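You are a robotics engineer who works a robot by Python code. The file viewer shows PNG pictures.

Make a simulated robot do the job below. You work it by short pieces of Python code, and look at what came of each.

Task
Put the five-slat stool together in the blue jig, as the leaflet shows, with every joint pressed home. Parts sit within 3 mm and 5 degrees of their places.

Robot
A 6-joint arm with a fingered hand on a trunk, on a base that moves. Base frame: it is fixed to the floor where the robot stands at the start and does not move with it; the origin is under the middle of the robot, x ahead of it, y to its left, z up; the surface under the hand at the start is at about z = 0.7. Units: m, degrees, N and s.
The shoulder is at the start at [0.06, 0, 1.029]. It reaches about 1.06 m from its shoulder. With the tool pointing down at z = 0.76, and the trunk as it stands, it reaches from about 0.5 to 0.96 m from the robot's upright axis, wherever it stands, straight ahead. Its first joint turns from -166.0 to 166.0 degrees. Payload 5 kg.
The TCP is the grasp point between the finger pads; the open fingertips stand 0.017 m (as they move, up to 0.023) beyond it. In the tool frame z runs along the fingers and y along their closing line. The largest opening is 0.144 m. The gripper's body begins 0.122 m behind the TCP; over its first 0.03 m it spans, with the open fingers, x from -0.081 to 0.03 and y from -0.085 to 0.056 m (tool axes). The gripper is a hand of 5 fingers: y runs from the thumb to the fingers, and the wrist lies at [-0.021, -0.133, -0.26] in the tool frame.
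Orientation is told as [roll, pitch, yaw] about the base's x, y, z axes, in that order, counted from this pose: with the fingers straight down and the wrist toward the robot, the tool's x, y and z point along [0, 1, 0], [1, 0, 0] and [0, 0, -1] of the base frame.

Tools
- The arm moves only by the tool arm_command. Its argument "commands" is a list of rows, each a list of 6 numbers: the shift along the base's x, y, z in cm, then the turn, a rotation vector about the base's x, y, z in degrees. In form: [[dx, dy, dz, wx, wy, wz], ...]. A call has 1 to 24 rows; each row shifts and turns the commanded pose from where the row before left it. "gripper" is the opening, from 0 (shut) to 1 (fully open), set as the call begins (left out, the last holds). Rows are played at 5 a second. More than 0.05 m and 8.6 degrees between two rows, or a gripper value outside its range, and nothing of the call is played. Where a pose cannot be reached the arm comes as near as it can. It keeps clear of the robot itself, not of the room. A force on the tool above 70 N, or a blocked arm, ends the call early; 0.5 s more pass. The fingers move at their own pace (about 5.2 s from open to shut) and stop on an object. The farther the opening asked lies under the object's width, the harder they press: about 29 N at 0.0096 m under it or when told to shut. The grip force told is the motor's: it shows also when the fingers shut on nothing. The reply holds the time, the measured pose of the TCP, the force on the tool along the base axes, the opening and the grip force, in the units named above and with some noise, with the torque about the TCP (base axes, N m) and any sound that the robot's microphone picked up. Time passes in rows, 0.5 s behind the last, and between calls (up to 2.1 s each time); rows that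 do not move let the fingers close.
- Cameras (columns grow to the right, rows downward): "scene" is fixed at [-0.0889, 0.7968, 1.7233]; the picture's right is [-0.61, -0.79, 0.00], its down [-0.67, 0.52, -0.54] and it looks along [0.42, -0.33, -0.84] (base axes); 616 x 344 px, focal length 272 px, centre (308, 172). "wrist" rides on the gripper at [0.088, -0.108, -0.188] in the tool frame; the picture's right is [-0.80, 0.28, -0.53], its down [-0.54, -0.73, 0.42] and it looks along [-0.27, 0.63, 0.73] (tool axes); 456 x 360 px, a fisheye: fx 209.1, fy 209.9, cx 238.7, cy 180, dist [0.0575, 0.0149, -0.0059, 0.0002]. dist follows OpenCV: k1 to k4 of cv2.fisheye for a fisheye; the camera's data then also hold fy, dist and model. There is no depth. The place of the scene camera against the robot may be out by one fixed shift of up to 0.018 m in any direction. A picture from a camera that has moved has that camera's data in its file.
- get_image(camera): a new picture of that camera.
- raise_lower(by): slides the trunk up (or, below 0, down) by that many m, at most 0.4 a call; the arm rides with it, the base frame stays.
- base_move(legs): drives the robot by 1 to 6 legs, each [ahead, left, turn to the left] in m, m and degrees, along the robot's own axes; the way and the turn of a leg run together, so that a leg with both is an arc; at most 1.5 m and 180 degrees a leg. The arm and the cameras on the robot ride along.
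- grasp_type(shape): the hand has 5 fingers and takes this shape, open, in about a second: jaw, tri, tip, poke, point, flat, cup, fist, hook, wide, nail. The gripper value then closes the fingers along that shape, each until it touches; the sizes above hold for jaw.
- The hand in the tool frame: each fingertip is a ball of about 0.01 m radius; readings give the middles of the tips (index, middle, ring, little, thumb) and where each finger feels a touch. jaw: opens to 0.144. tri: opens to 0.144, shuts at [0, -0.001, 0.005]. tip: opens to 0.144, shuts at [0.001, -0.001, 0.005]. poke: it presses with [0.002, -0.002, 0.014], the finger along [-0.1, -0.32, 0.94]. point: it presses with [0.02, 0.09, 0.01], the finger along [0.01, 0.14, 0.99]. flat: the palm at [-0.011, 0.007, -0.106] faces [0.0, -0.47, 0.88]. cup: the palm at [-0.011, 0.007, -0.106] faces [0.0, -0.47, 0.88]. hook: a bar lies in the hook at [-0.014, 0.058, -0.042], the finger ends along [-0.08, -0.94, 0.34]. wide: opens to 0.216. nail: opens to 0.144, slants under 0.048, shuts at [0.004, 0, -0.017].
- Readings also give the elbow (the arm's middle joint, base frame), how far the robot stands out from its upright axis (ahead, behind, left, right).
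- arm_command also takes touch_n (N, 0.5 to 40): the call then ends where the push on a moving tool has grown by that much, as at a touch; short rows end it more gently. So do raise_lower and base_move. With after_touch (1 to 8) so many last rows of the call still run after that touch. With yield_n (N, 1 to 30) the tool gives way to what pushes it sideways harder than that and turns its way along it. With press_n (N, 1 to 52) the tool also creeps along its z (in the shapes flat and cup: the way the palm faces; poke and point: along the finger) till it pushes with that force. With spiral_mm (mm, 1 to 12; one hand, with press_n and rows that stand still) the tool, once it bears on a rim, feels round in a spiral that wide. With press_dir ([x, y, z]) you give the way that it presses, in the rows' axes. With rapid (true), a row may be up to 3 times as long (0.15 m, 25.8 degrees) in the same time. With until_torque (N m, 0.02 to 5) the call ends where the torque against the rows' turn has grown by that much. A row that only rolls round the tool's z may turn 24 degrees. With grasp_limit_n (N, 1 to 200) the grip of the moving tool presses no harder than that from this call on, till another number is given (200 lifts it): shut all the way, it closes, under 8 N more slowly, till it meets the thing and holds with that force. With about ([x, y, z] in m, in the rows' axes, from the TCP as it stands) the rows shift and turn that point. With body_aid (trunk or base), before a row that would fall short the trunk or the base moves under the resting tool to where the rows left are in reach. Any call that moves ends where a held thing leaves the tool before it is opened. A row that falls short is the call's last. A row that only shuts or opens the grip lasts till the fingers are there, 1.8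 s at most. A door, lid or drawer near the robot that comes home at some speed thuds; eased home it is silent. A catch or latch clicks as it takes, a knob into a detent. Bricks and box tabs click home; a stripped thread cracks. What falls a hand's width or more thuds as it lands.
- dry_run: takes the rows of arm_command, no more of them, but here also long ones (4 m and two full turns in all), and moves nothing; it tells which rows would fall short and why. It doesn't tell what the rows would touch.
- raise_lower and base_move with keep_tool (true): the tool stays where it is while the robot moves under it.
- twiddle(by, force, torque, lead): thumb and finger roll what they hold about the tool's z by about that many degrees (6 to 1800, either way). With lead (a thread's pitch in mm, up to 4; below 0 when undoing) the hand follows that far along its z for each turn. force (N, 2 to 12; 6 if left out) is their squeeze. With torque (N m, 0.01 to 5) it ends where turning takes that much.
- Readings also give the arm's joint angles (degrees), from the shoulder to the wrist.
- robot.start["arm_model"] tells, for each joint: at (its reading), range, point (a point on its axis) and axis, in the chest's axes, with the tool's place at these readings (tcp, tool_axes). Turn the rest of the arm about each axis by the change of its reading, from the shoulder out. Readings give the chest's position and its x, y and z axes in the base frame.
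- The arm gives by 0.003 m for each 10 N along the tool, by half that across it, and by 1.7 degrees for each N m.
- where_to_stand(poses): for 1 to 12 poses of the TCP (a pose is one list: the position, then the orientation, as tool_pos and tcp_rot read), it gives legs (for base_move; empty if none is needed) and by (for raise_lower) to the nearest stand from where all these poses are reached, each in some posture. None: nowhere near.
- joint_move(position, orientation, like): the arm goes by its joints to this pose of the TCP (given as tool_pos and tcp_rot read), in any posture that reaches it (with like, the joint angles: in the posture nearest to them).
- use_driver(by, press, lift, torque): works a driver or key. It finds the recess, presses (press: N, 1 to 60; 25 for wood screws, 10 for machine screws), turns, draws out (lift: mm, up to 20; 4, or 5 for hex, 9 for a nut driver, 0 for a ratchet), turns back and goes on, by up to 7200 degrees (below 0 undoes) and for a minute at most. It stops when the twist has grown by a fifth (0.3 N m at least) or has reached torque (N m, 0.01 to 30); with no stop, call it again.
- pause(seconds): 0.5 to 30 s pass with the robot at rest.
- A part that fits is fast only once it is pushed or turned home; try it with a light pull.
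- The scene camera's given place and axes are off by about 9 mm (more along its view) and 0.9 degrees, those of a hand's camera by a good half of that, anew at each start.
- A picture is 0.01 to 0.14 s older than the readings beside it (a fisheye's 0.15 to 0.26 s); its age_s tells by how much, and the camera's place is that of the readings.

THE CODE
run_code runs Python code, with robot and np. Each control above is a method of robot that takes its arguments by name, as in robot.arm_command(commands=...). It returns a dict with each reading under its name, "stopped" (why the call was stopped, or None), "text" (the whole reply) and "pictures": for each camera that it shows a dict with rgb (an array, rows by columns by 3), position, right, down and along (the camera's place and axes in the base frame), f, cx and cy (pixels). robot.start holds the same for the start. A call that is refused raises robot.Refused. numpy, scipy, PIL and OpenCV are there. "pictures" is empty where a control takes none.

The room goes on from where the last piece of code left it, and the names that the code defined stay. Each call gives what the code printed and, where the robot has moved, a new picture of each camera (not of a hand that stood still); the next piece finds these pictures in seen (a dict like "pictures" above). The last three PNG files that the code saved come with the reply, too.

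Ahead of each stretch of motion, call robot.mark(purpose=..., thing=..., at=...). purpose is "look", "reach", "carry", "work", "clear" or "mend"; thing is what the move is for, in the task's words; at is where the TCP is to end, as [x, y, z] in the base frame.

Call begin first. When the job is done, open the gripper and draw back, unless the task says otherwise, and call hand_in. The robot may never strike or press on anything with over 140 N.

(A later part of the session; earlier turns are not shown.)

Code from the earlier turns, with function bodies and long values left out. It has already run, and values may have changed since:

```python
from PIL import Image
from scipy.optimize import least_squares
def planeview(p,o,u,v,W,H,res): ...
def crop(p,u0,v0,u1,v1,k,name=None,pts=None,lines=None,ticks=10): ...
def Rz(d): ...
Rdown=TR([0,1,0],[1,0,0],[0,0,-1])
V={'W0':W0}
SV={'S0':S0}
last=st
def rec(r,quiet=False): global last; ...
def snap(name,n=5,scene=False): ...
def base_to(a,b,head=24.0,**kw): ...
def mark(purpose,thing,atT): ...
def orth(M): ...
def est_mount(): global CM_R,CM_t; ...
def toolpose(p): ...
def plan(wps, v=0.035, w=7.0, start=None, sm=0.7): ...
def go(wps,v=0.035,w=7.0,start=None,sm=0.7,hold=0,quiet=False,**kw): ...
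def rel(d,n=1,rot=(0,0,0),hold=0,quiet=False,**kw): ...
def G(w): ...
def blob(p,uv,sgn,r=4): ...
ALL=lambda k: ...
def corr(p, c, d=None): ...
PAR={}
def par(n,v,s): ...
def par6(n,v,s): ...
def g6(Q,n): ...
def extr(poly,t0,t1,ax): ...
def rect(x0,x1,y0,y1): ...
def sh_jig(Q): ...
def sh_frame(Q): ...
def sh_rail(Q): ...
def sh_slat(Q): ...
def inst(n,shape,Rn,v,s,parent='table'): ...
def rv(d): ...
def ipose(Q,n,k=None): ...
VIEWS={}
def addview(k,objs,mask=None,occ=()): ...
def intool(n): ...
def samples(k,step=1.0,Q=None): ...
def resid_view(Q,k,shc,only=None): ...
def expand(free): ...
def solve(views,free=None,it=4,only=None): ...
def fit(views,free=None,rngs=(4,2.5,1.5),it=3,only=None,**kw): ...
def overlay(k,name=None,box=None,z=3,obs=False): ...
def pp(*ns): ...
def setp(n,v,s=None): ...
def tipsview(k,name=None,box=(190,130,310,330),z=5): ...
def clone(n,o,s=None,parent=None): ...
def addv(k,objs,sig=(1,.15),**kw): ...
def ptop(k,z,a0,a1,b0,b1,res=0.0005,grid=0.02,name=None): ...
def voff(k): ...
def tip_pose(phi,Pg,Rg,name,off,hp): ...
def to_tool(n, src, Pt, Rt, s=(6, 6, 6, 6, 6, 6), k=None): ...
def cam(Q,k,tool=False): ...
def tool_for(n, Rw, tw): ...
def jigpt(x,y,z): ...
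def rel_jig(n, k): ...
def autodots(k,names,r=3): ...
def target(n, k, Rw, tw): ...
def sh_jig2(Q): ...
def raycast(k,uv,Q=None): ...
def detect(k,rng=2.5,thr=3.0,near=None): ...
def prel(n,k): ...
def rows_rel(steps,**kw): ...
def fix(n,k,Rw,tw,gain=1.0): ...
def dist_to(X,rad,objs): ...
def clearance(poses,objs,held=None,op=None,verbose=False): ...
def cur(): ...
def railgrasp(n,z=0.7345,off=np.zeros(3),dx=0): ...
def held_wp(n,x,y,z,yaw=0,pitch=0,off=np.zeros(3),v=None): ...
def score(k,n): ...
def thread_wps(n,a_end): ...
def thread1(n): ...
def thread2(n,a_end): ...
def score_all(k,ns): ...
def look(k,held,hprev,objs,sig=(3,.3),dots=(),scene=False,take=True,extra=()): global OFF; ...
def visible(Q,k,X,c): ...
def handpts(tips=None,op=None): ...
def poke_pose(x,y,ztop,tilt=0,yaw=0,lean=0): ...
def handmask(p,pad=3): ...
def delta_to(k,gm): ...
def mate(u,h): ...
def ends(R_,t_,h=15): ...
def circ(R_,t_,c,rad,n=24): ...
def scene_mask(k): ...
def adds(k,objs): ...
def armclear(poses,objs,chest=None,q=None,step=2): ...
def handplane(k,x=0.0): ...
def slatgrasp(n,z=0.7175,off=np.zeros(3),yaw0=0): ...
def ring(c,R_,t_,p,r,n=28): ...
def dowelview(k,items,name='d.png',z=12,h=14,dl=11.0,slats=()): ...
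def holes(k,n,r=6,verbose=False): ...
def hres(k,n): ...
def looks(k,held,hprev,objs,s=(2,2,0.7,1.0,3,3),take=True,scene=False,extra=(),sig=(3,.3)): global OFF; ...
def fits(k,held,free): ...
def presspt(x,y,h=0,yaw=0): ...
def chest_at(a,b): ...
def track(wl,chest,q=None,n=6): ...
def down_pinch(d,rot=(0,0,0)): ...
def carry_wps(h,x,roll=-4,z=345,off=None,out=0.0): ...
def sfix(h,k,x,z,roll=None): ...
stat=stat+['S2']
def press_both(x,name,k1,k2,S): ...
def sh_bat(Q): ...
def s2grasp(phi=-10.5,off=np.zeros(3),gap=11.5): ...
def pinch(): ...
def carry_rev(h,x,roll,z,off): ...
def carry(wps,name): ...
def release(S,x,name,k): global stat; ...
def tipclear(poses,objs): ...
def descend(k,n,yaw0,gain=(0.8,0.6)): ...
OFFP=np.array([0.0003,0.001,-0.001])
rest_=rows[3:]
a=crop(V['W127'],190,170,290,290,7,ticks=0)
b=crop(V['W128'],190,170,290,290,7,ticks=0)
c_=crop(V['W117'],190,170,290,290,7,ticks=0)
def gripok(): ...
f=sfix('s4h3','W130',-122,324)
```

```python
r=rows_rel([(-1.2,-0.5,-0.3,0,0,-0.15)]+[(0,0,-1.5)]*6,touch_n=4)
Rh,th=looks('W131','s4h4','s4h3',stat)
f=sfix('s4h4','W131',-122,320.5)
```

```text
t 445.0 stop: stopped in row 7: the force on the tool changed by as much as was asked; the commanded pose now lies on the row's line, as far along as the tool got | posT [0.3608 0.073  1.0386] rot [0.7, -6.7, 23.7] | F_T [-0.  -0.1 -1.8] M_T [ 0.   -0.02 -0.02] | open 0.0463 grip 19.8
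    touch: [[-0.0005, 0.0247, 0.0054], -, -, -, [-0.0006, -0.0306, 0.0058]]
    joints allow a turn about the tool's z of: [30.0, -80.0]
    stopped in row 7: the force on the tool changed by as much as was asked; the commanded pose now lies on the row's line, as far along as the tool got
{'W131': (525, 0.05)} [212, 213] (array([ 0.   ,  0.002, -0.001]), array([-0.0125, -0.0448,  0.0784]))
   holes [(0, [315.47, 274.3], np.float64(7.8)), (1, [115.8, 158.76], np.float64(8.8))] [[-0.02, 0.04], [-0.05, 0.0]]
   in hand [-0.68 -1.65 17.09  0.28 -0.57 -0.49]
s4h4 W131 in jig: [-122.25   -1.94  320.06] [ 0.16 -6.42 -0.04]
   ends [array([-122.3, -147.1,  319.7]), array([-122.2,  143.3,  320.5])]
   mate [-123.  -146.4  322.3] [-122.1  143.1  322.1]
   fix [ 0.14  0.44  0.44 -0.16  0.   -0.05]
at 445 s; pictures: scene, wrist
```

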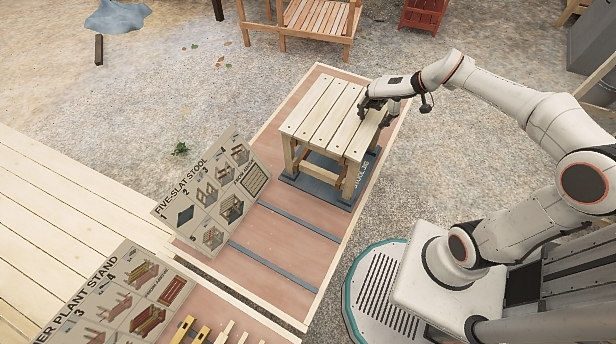

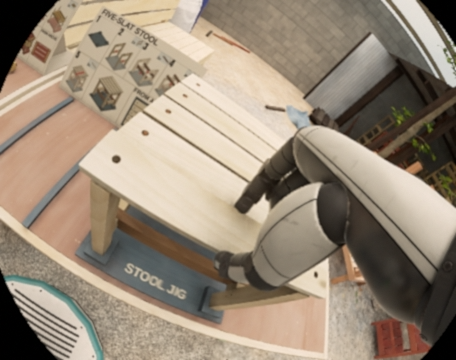

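```python
if release('S5',-122,'fifth slat','W132'):
    press_both(-122,'fifth slat','W133','W134','S5')
    overlay('W133','o2.png',(0,0,456,360),3)
    overlay('W134','o.png',(0,0,456,360),3)
```

```text
t 446.5 stop: None | posT [0.3606 0.0736 1.0381] rot [0.7, -6.7, 23.7] | F_T [-0.  -1.  -0.4] M_T [-0.01  0.01 -0.02] | open 0.0632 grip 0.1
    mean force: [-0.21, -0.15, -0.04]
    joints allow a turn about the tool's z of: [30.0, -80.0]
{'W132': (611, 0.04)} [[323, 323]] (array([ 0.001 ,  0.0016, -0.0013]), array([0.1   , 0.0907, 0.0133]))

 S5 [-121.97   -1.88  311.93    0.34    0.7    -0.05] [0.33 0.44 0.39 0.23 0.4  0.14] 
[[0.01, 0.2], [-0.16, 0.16]] True
t 450.3 stop: None | posT [ 0.3634 -0.0731  1.0465] rot [0.4, 0.3, 23.8] | F_T [ 0.   0.3 -0.1] M_T [ 0.    0.   -0.03] | open 0.0 grip 3.3
    joints allow a turn about the tool's z of: [180.0, -60.0]
t 452.4 stop: None | posT [ 0.3617 -0.0728  1.0407] rot [0.0, 0.6, 23.6] | F_T [-7.9  1.5 30.9] M_T [ 0.14  0.54 -0.03] | open 0.0 grip 29.0
    mean force: [-5.83, -1.13, 21.12]
    touch: [-, -, -, -, [0.0032, -0.0104, 0.0112]]
    joints allow a turn about the tool's z of: [180.0, -70.0]
{'W133': (998, 0.04)} [[448, 448]] (array([ 0.0003,  0.0009, -0.0008]), array([ 0.0437, -0.0975, -0.0905]))

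 S5 [-121.98   -1.87  312.14    0.06    0.51   -0.16] [0.27 0.67 0.49 0.27 0.4  0.12] 
t 455.4 stop: None | posT [0.3647 0.2151 1.0486] rot [0.0, -0.1, 24.1] | F_T [ 0.5  0.3 -0.1] M_T [0.02 0.01 0.  ] | open 0.0012 grip 0.0
    joints allow a turn about the tool's z of: [240.0, -90.0]
t 457.1 stop: None | posT [0.3661 0.2169 1.0417] rot [0.2, -0.7, 23.9] | F_T [-2.6  0.6 29.4] M_T [ 0.16  0.11 -0.03] | open 0.0 grip 28.8
    mean force: [-1.44, 0.11, 19.67]
    joints allow a turn about the tool's z of: [10.0, -90.0]
{'W134': (162, 0.09)} [[130, 130]] (array([ 0.0012,  0.0016, -0.0002]), array([0.0869, 0.1815, 0.0306]))

 S5 [-121.97   -1.99  311.96    0.07    0.22   -0.18] [0.78 1.   0.93 0.3  0.77 0.22]
at 457 s; pictures: scene, wrist, o1.png, o2.png, o.png
```

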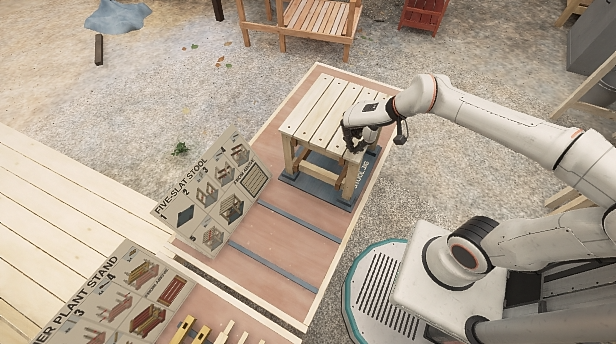

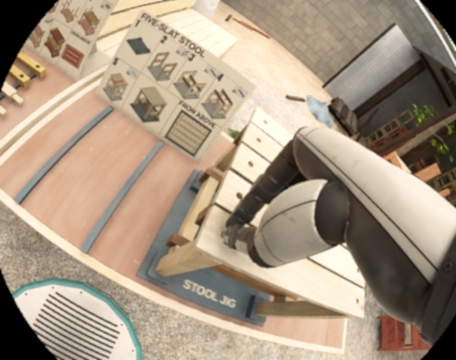

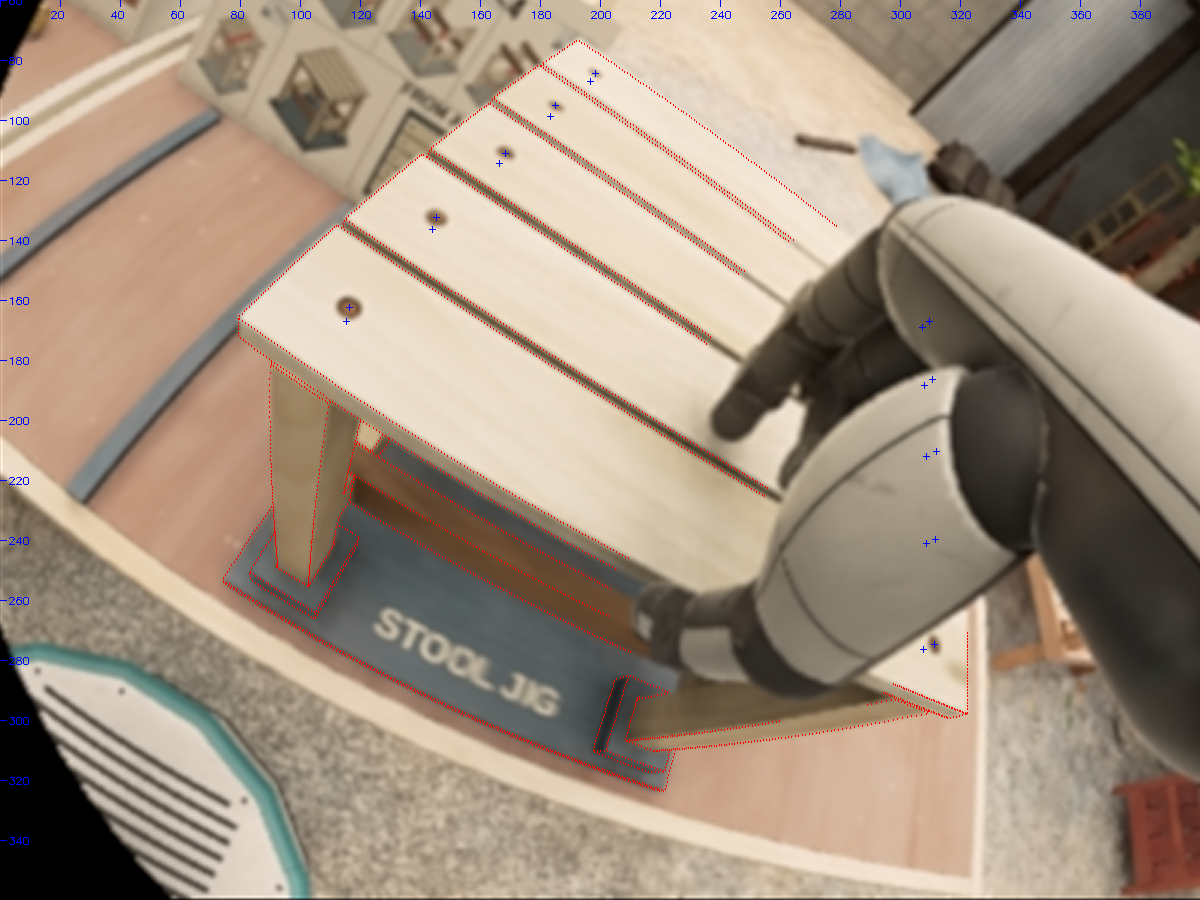

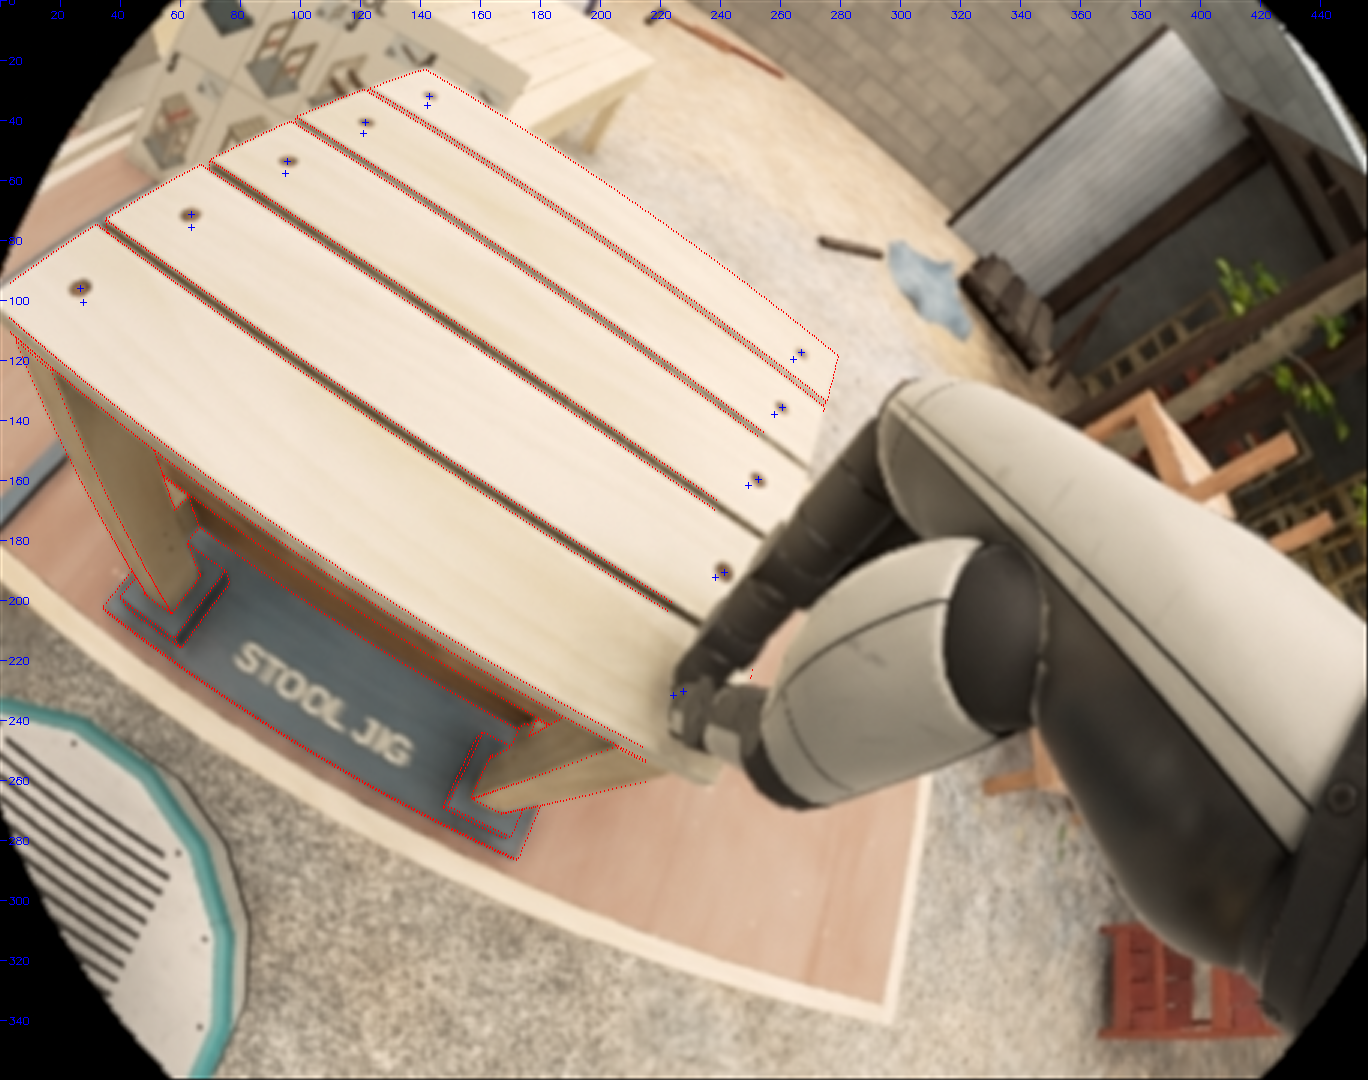

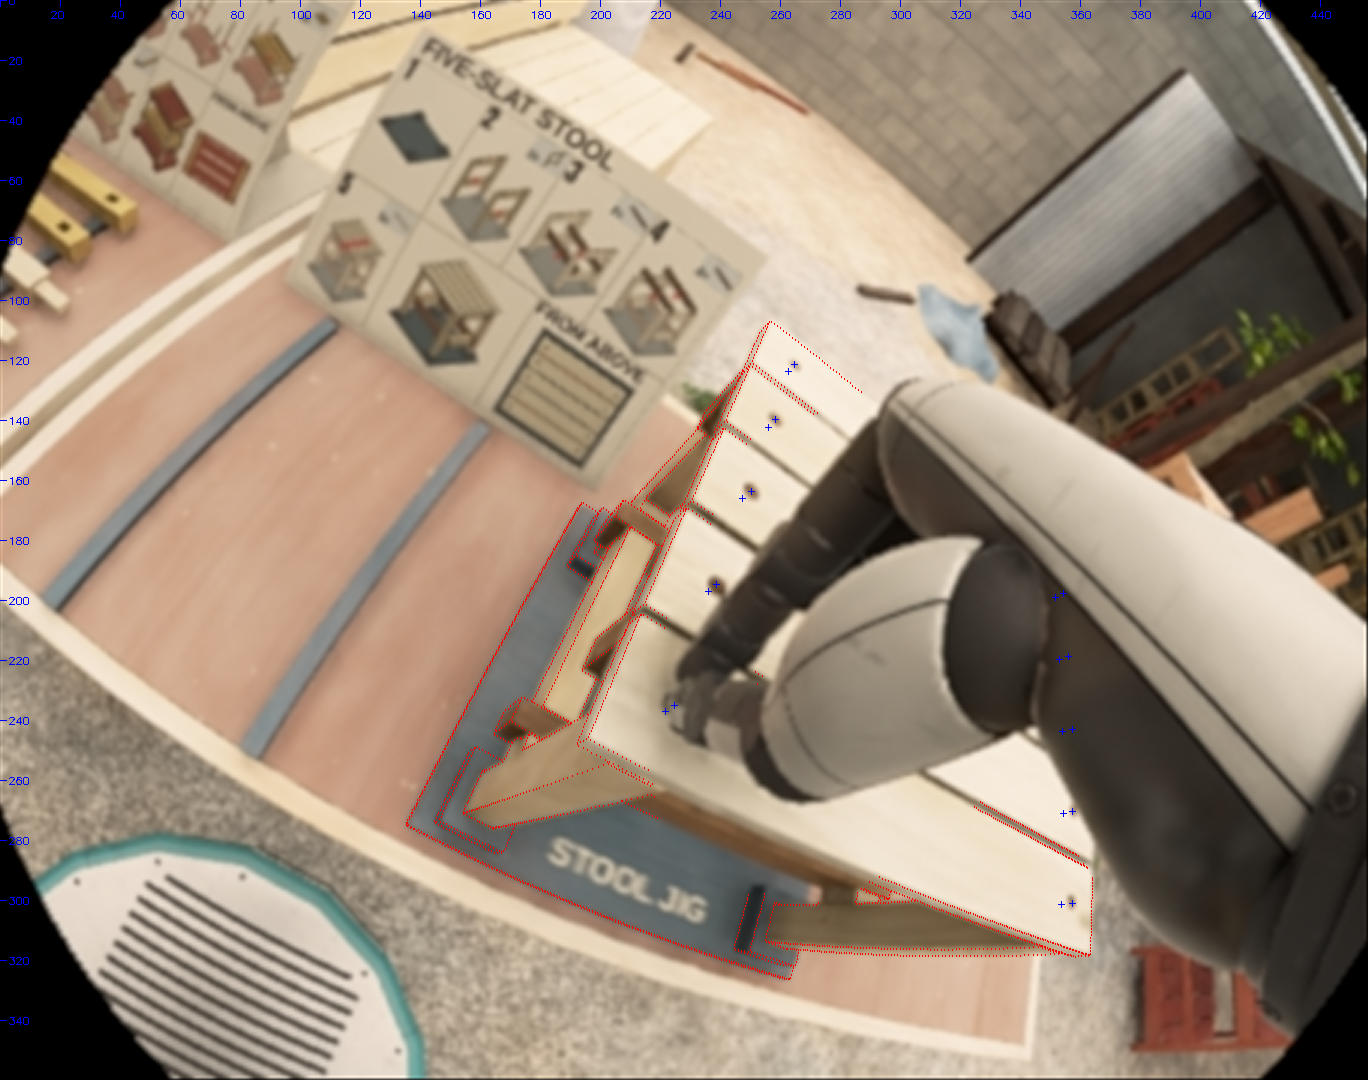

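```python
P,R=cur();Rf=Rz(-58)@Rdown;Pf=np.array([0.46,0.49,0.822])
wps=[(P+[0,0,0.012],R,0.02),(P+[0.005,0.05,0.035],Rz(-5)@R),(np.array([0.42,0.43,1.03]),Rz(-30)@Rdown),(Pf,Rf)]
st=(P-[0,0,0.0175],R);rows,poses=plan(wps,start=st)
c=clearance(poses[4:],stat+['b1','b2'],op=0.144,verbose=True);ac=armclear(poses,stat,step=1);print(min(o[0] for o in ac),ac[-1],len(rows))
d=robot.dry_run(commands=rows)['text'];print(d)
if 'every row' in d and c[0]>15:
    mark('clear','five-slat stool',Pf)
    r=go(wps,start=st,gripper=1.0)
    OFF=np.array([0.003,0.002,0])
    look('W135',None,None,stat,scene=True)
    overlay('W135','o.png',(150,0,456,220),4.5)
    Image.fromarray(crop(V['W135'],150,0,456,220,4.5,ticks=0)).save('w.png')
    Image.fromarray(crop(SV['W135'],260,60,420,220,7,ticks=0)).save('s.png')
```

```text
hand clearance (32.0, 'S3', 0) at row 0.0 pt [0.002 0.082 0.005 0.01 ]
[32.0, 43.3, 58.1, 66.0, 71.8, 82.0, 86.7, 89.5, 97.9, 110.8, 124.0, 125.8, 103.6, 95.3] []
(223.8, 'S5') ((281.2, 'S5'), 0, [-31, 21, 0, 113, -65, 65, 103]) 17
every row is in reach
fingertips at the last pose, as now bent (base frame): [[0.226, 0.632, 0.82], [0.21, 0.626, 0.906], [0.194, 0.609, 0.916], [0.186, 0.595, 0.924], [0.212, 0.638, 0.821]]
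t 460.9 stop: None | posT [0.4587 0.49   0.8238] rot [-0.4, 0.4, -34.0] | F_T [-0.1 -0.5 -0.2] M_T [-0.02  0.02 -0.03] | open 0.1372 grip 0.1
    joints allow a turn about the tool's z of: [140.0, -60.0]
{'W135': (361, 0.11)} [[244, 245]] (array([ 0.005 ,  0.0009, -0.0027]), array([ 0.0373,  0.0317, -0.1407]))
at 469 s; pictures: scene, wrist, o.png, w.png, s.png
```

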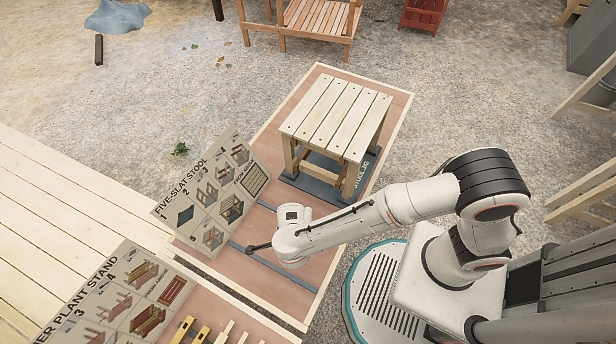

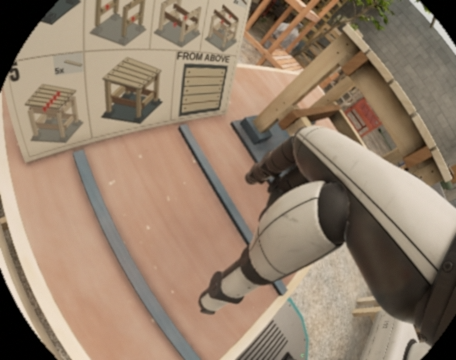

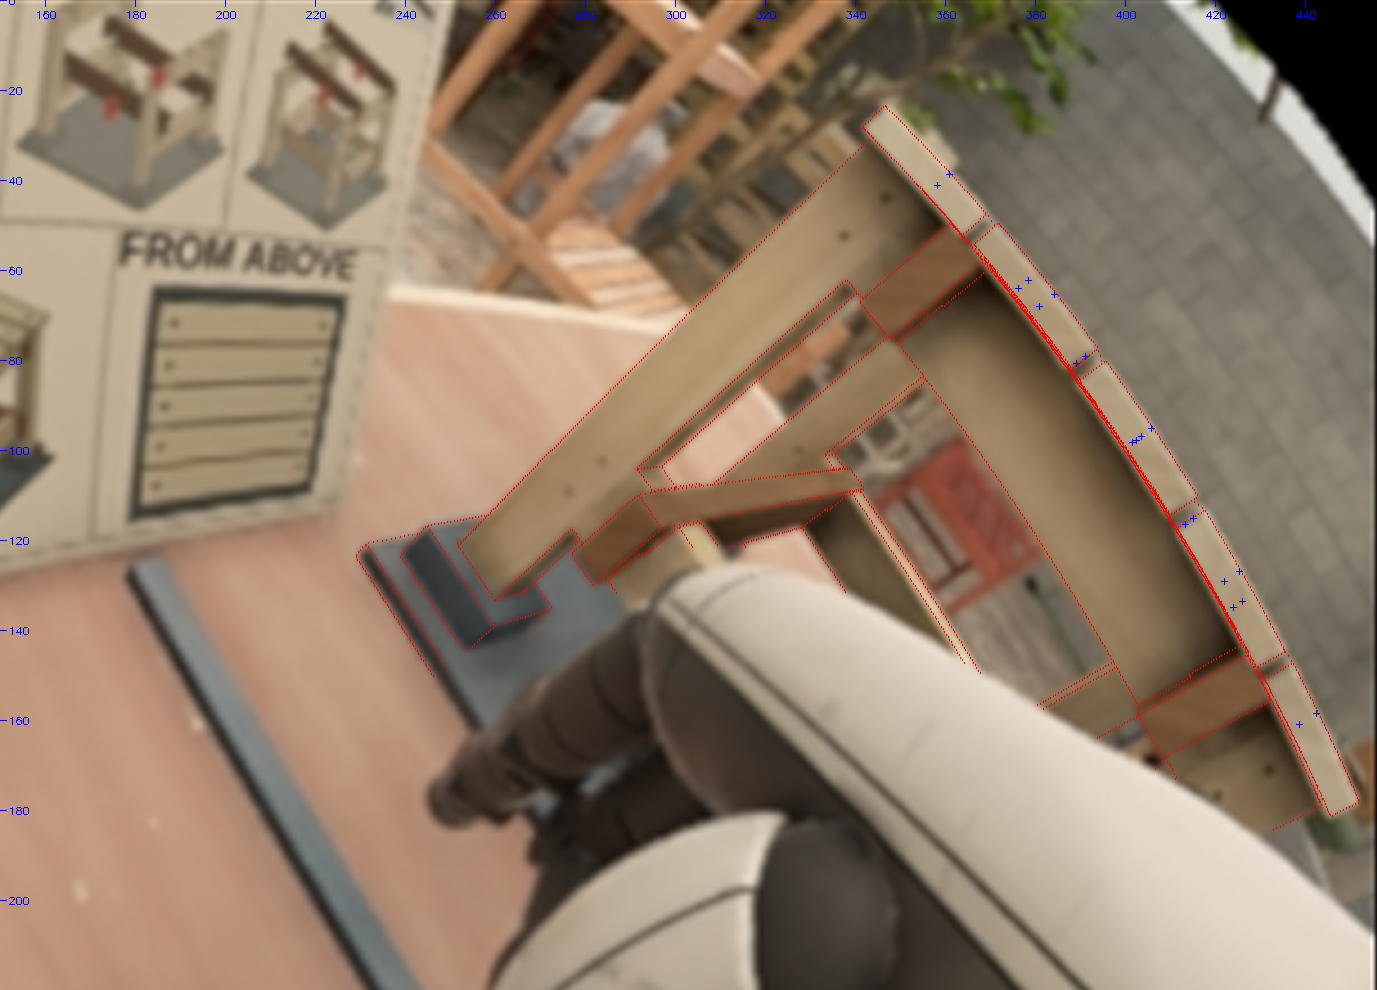

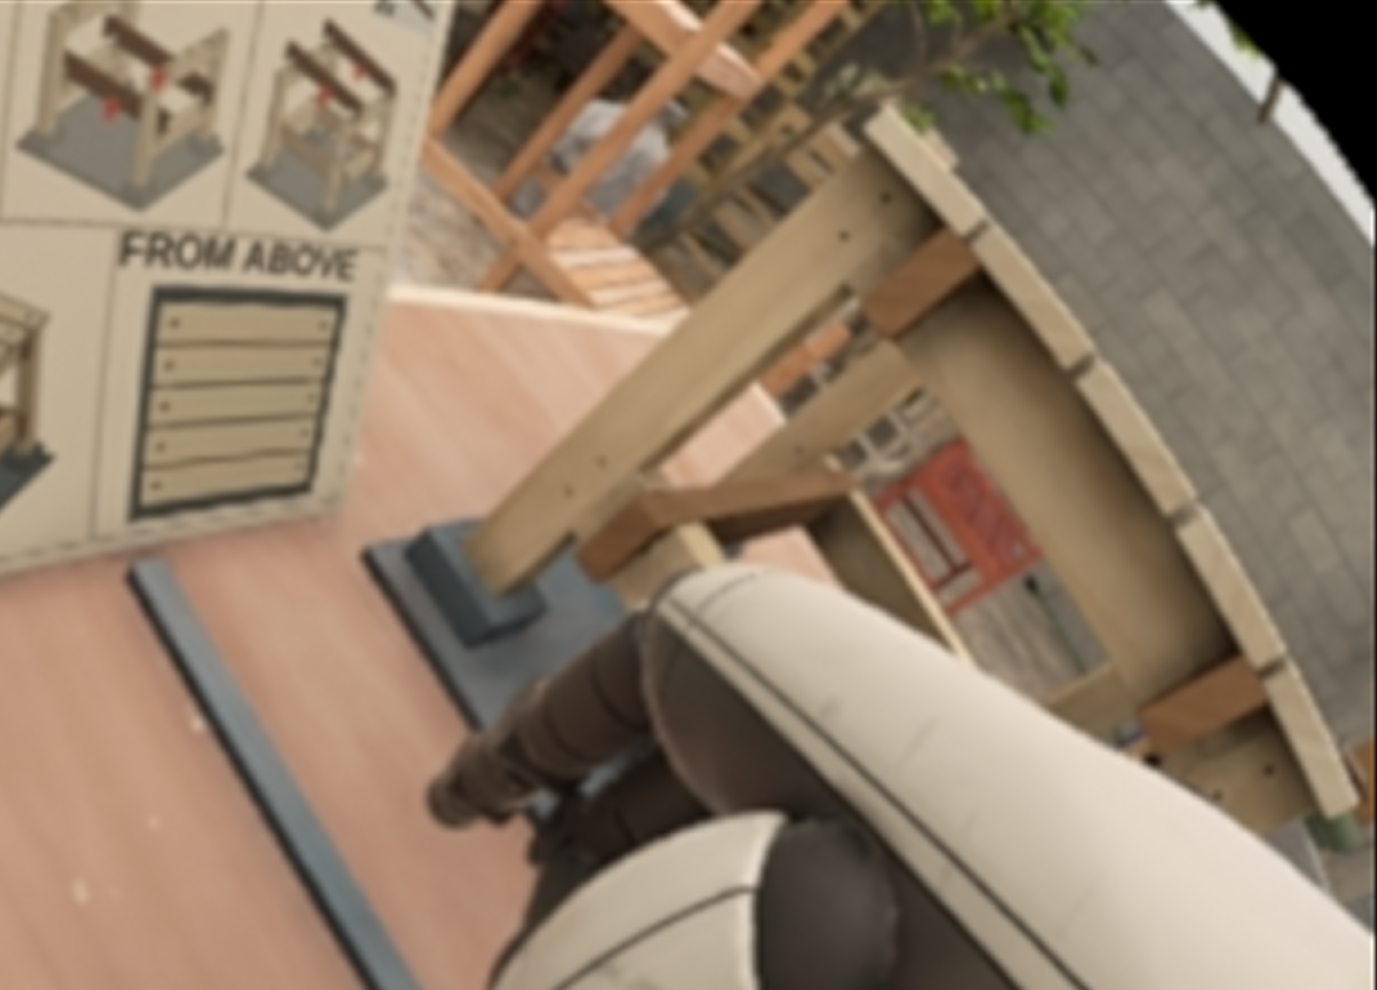

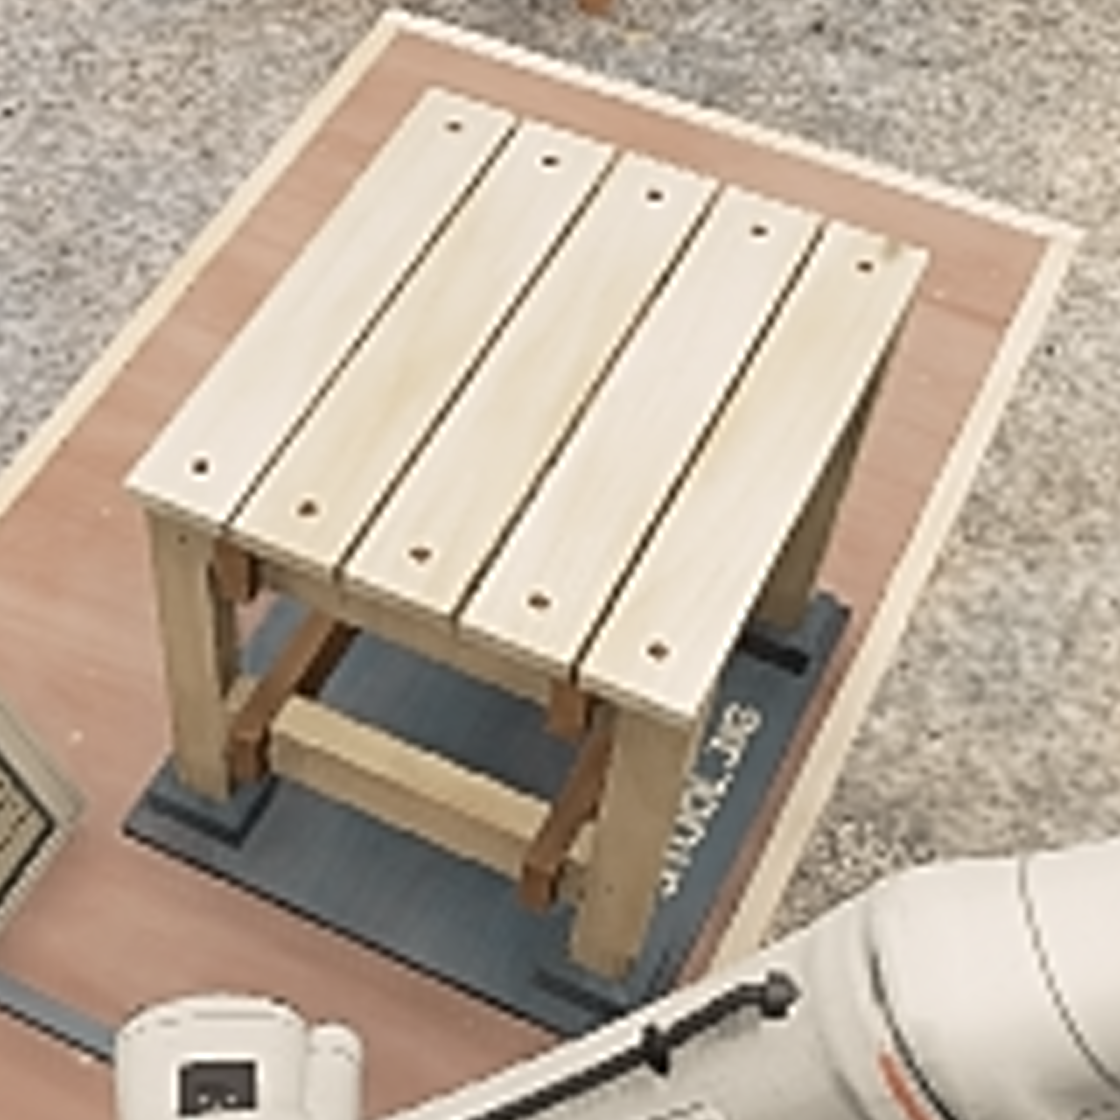

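```python
snap('W136',n=8,scene=True);look('W136',None,None,stat,take=False)
adds('W136',stat)
for k in('W132','W133','W134'): VIEWS[k]['objs']=list(stat)
SS=['S1','S2','S3','S4','S5']
autodots('S:W136',SS)
keep=dict(PAR)
nom={'FL':(0,145.2,10.9),'FR':(0,-145.2,10.9),'L1':(91.8,0,96.1),'L2':(-91.8,0,96.1),'T1':(-91.8,0,265.4),'T2':(91.8,0,265.4),'S1':(122,0,310.5),'S2':(61,0,310.5),'S3':(0,0,310.5),'S4':(-61,0,310.5),'S5':(-122,0,310.5)}
ks=['W76','W86','W115','W122','W123','W132','W133','W134','W136','S:W136']
print(fit(ks,list(nom)+['v'+k for k in ks[:-1]]+['sc'],rngs=(2,1.5),it=3))
for n,p in nom.items():
    v=g6(PAR,n);print(n,(v[:3]-p).round(1),'|d| %.1f'%np.linalg.norm(v[:3]-p),v[3:].round(2))
Rj,tj=ipose(PAR,'jig');o=(tj+Rj@[170,170,335])/1000
im=planeview(cam(PAR,'W136'),o,-Rj[:,0],[0,0,-1],1360,360,0.00025)
Image.fromarray((255*(im/255.)**0.7).astype(np.uint8)).save('side.png')
```

```text
{'W136': (360, 0.1)} [[244, 245]] (array([ 0.0051,  0.0009, -0.0027]), array([ 0.0428,  0.0459, -0.1487]))
S:W136 S1 0 [-0.2  0.1]
S:W136 S1 1 [-0.1 -0.3]
S:W136 S2 0 [0.7 0. ]
S:W136 S2 1 [-0.1 -0.3]
S:W136 S3 0 [-0.3 -0.3]
S:W136 S3 1 [ 0. -0.]
S:W136 S4 0 [-0.4 -0. ]
S:W136 S4 1 [ 0.5 -0. ]
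S:W136 S5 0 [0.  0.1]
S:W136 S5 1 [0.4 0.2]
{'W76': (990, 0.05), 'W86': (1050, 0.08), 'W115': (1090, 0.13), 'W122': (860, 0.05), 'W123': (1150, 0.04), 'W132': (574, 0.05), 'W133': (956, 0.04), 'W134': (165, 0.1), 'W136': (353, 0.09), 'S:W136': (265, 0.07)}
FL [-0.5 -0.2  0.3] |d| 0.6 [ 0.25  0.05 -0.05]
FR [-0.6 -0.1 -1. ] |d| 1.2 [ 0.44  0.08 -0.26]
L1 [-0.2 -1.  -0.1] |d| 1.0 [-0.02  0.01 -0.05]
L2 [-0.1 -0.3 -0.4] |d| 0.5 [0.21 0.13 0.03]
T1 [-0.2 -1.5 -0.7] |d| 1.6 [ 0.34 -0.2   0.06]
T2 [-0.9 -2.5 -0. ] |d| 2.6 [-0.28 -0.07 -0.14]
S1 [ 0.2 -1.2  1.4] |d| 1.9 [ 0.02  0.26 -0.06]
S2 [-0.1 -1.   1.6] |d| 1.9 [-0.01 -0.04 -0.14]
S3 [-0.1 -1.9  1.7] |d| 2.5 [-0.   -0.03 -0.05]
S4 [-0.3 -1.4  1.4] |d| 2.0 [ 0.11 -0.15 -0.02]
S5 [-0.1 -1.2  1.8] |d| 2.2 [ 0.03  0.25 -0.07]
at 482 s; pictures: side.png
```

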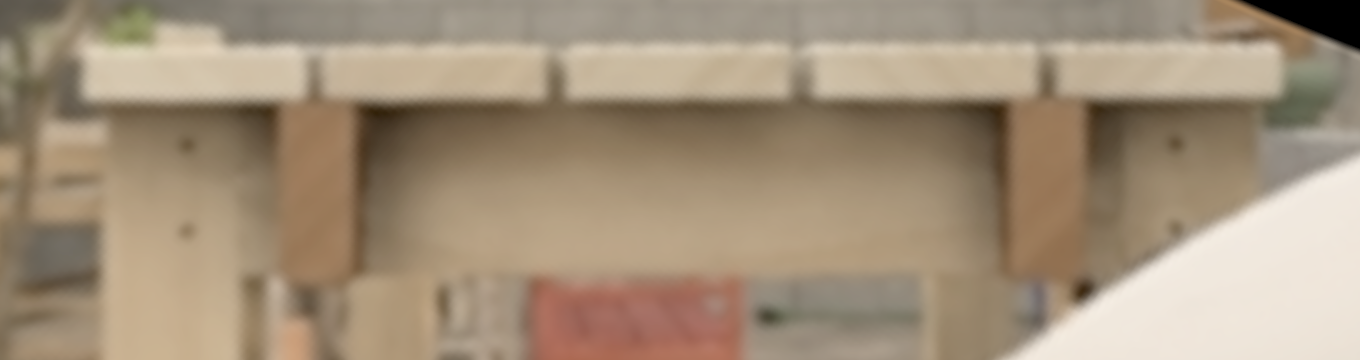

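```python
from scipy.special import erf
lin=(im.astype(float)/255)**2.2;z=335-np.arange(im.shape[0])*0.25
def prof(c0,c1): return lin[:,c0:c1].mean(1)
def edge(p,z0,w=5):
    m=np.abs(z-z0)<w;y=p[m].mean(1)
    s=least_squares(lambda x:x[0]+x[1]*erf((z[m]-x[2])/x[3]/1.414)-y,[y.mean(),(y[0]-y[-1])/2,z0,1.5]);return s.x[2:].round(2)
for nme,c0,c1 in(('S1 over rail',288,298),('S2 over rail',332,346),('S4 over rail',1018,1030),('S5 over rail',1064,1076),('S1 over leg',125,165),('S2',420,520),('S3',590,770),('S4',830,960),('S5 over leg',1195,1240)):
    p=prof(c0,c1);print(nme,'top',edge(p,324),'bottom',edge(p,310.5),'rail bottom',edge(p,266),(255*p[84:124:4].mean(1)**(1/2.2)).round())
```

```text
S1 over rail top [323.87   0.77] bottom [310.69   1.24] rail bottom [264.89   0.47] [171. 170. 163. 146. 122. 103.  94.  93.  93.  95.]
S2 over rail top [323.72   0.73] bottom [311.08   1.12] rail bottom [268.02   0.85] [154. 152. 143. 126. 105.  93.  90.  92.  94.  96.]
S4 over rail top [324.53   0.62] bottom [311.37   1.36] rail bottom [263.07   0.72] [154. 149. 138. 120. 104.  94.  90.  90.  91.  93.]
S5 over rail top [324.72   0.58] bottom [311.73   0.99] rail bottom [266.31   0.61] [148. 143. 130. 110.  94.  91.  93.  95.  95.  95.]
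S1 over leg top [323.75   0.82] bottom [310.38   1.14] rail bottom [270.21   6.77] [177. 178. 172. 154. 122.  86.  65.  61.  66.  72.]
S2 top [324.17   0.61] bottom [310.79   1.13] rail bottom [266.31   1.99] [154. 153. 144. 123.  90.  62.  48.  49.  54.  58.]
S3 top [324.33   0.62] bottom [310.86   1.07] rail bottom [266.44   2.02] [157. 156. 147. 124.  91.  64.  55.  57.  62.  67.]
S4 top [324.39   0.59] bottom [310.96   1.06] rail bottom [267.04   1.11] [159. 158. 148. 122.  88.  62.  53.  56.  62.  66.]
S5 over leg top [324.17   0.53] bottom [311.26   1.08] rail bottom [260.37   5.19] [163. 160. 145. 116.  82.  61.  57.  62.  67.  71.]
at 482 s; pictures: none, as the robot has not moved
```

Request:
hand_in()

```text
Handed in.
```

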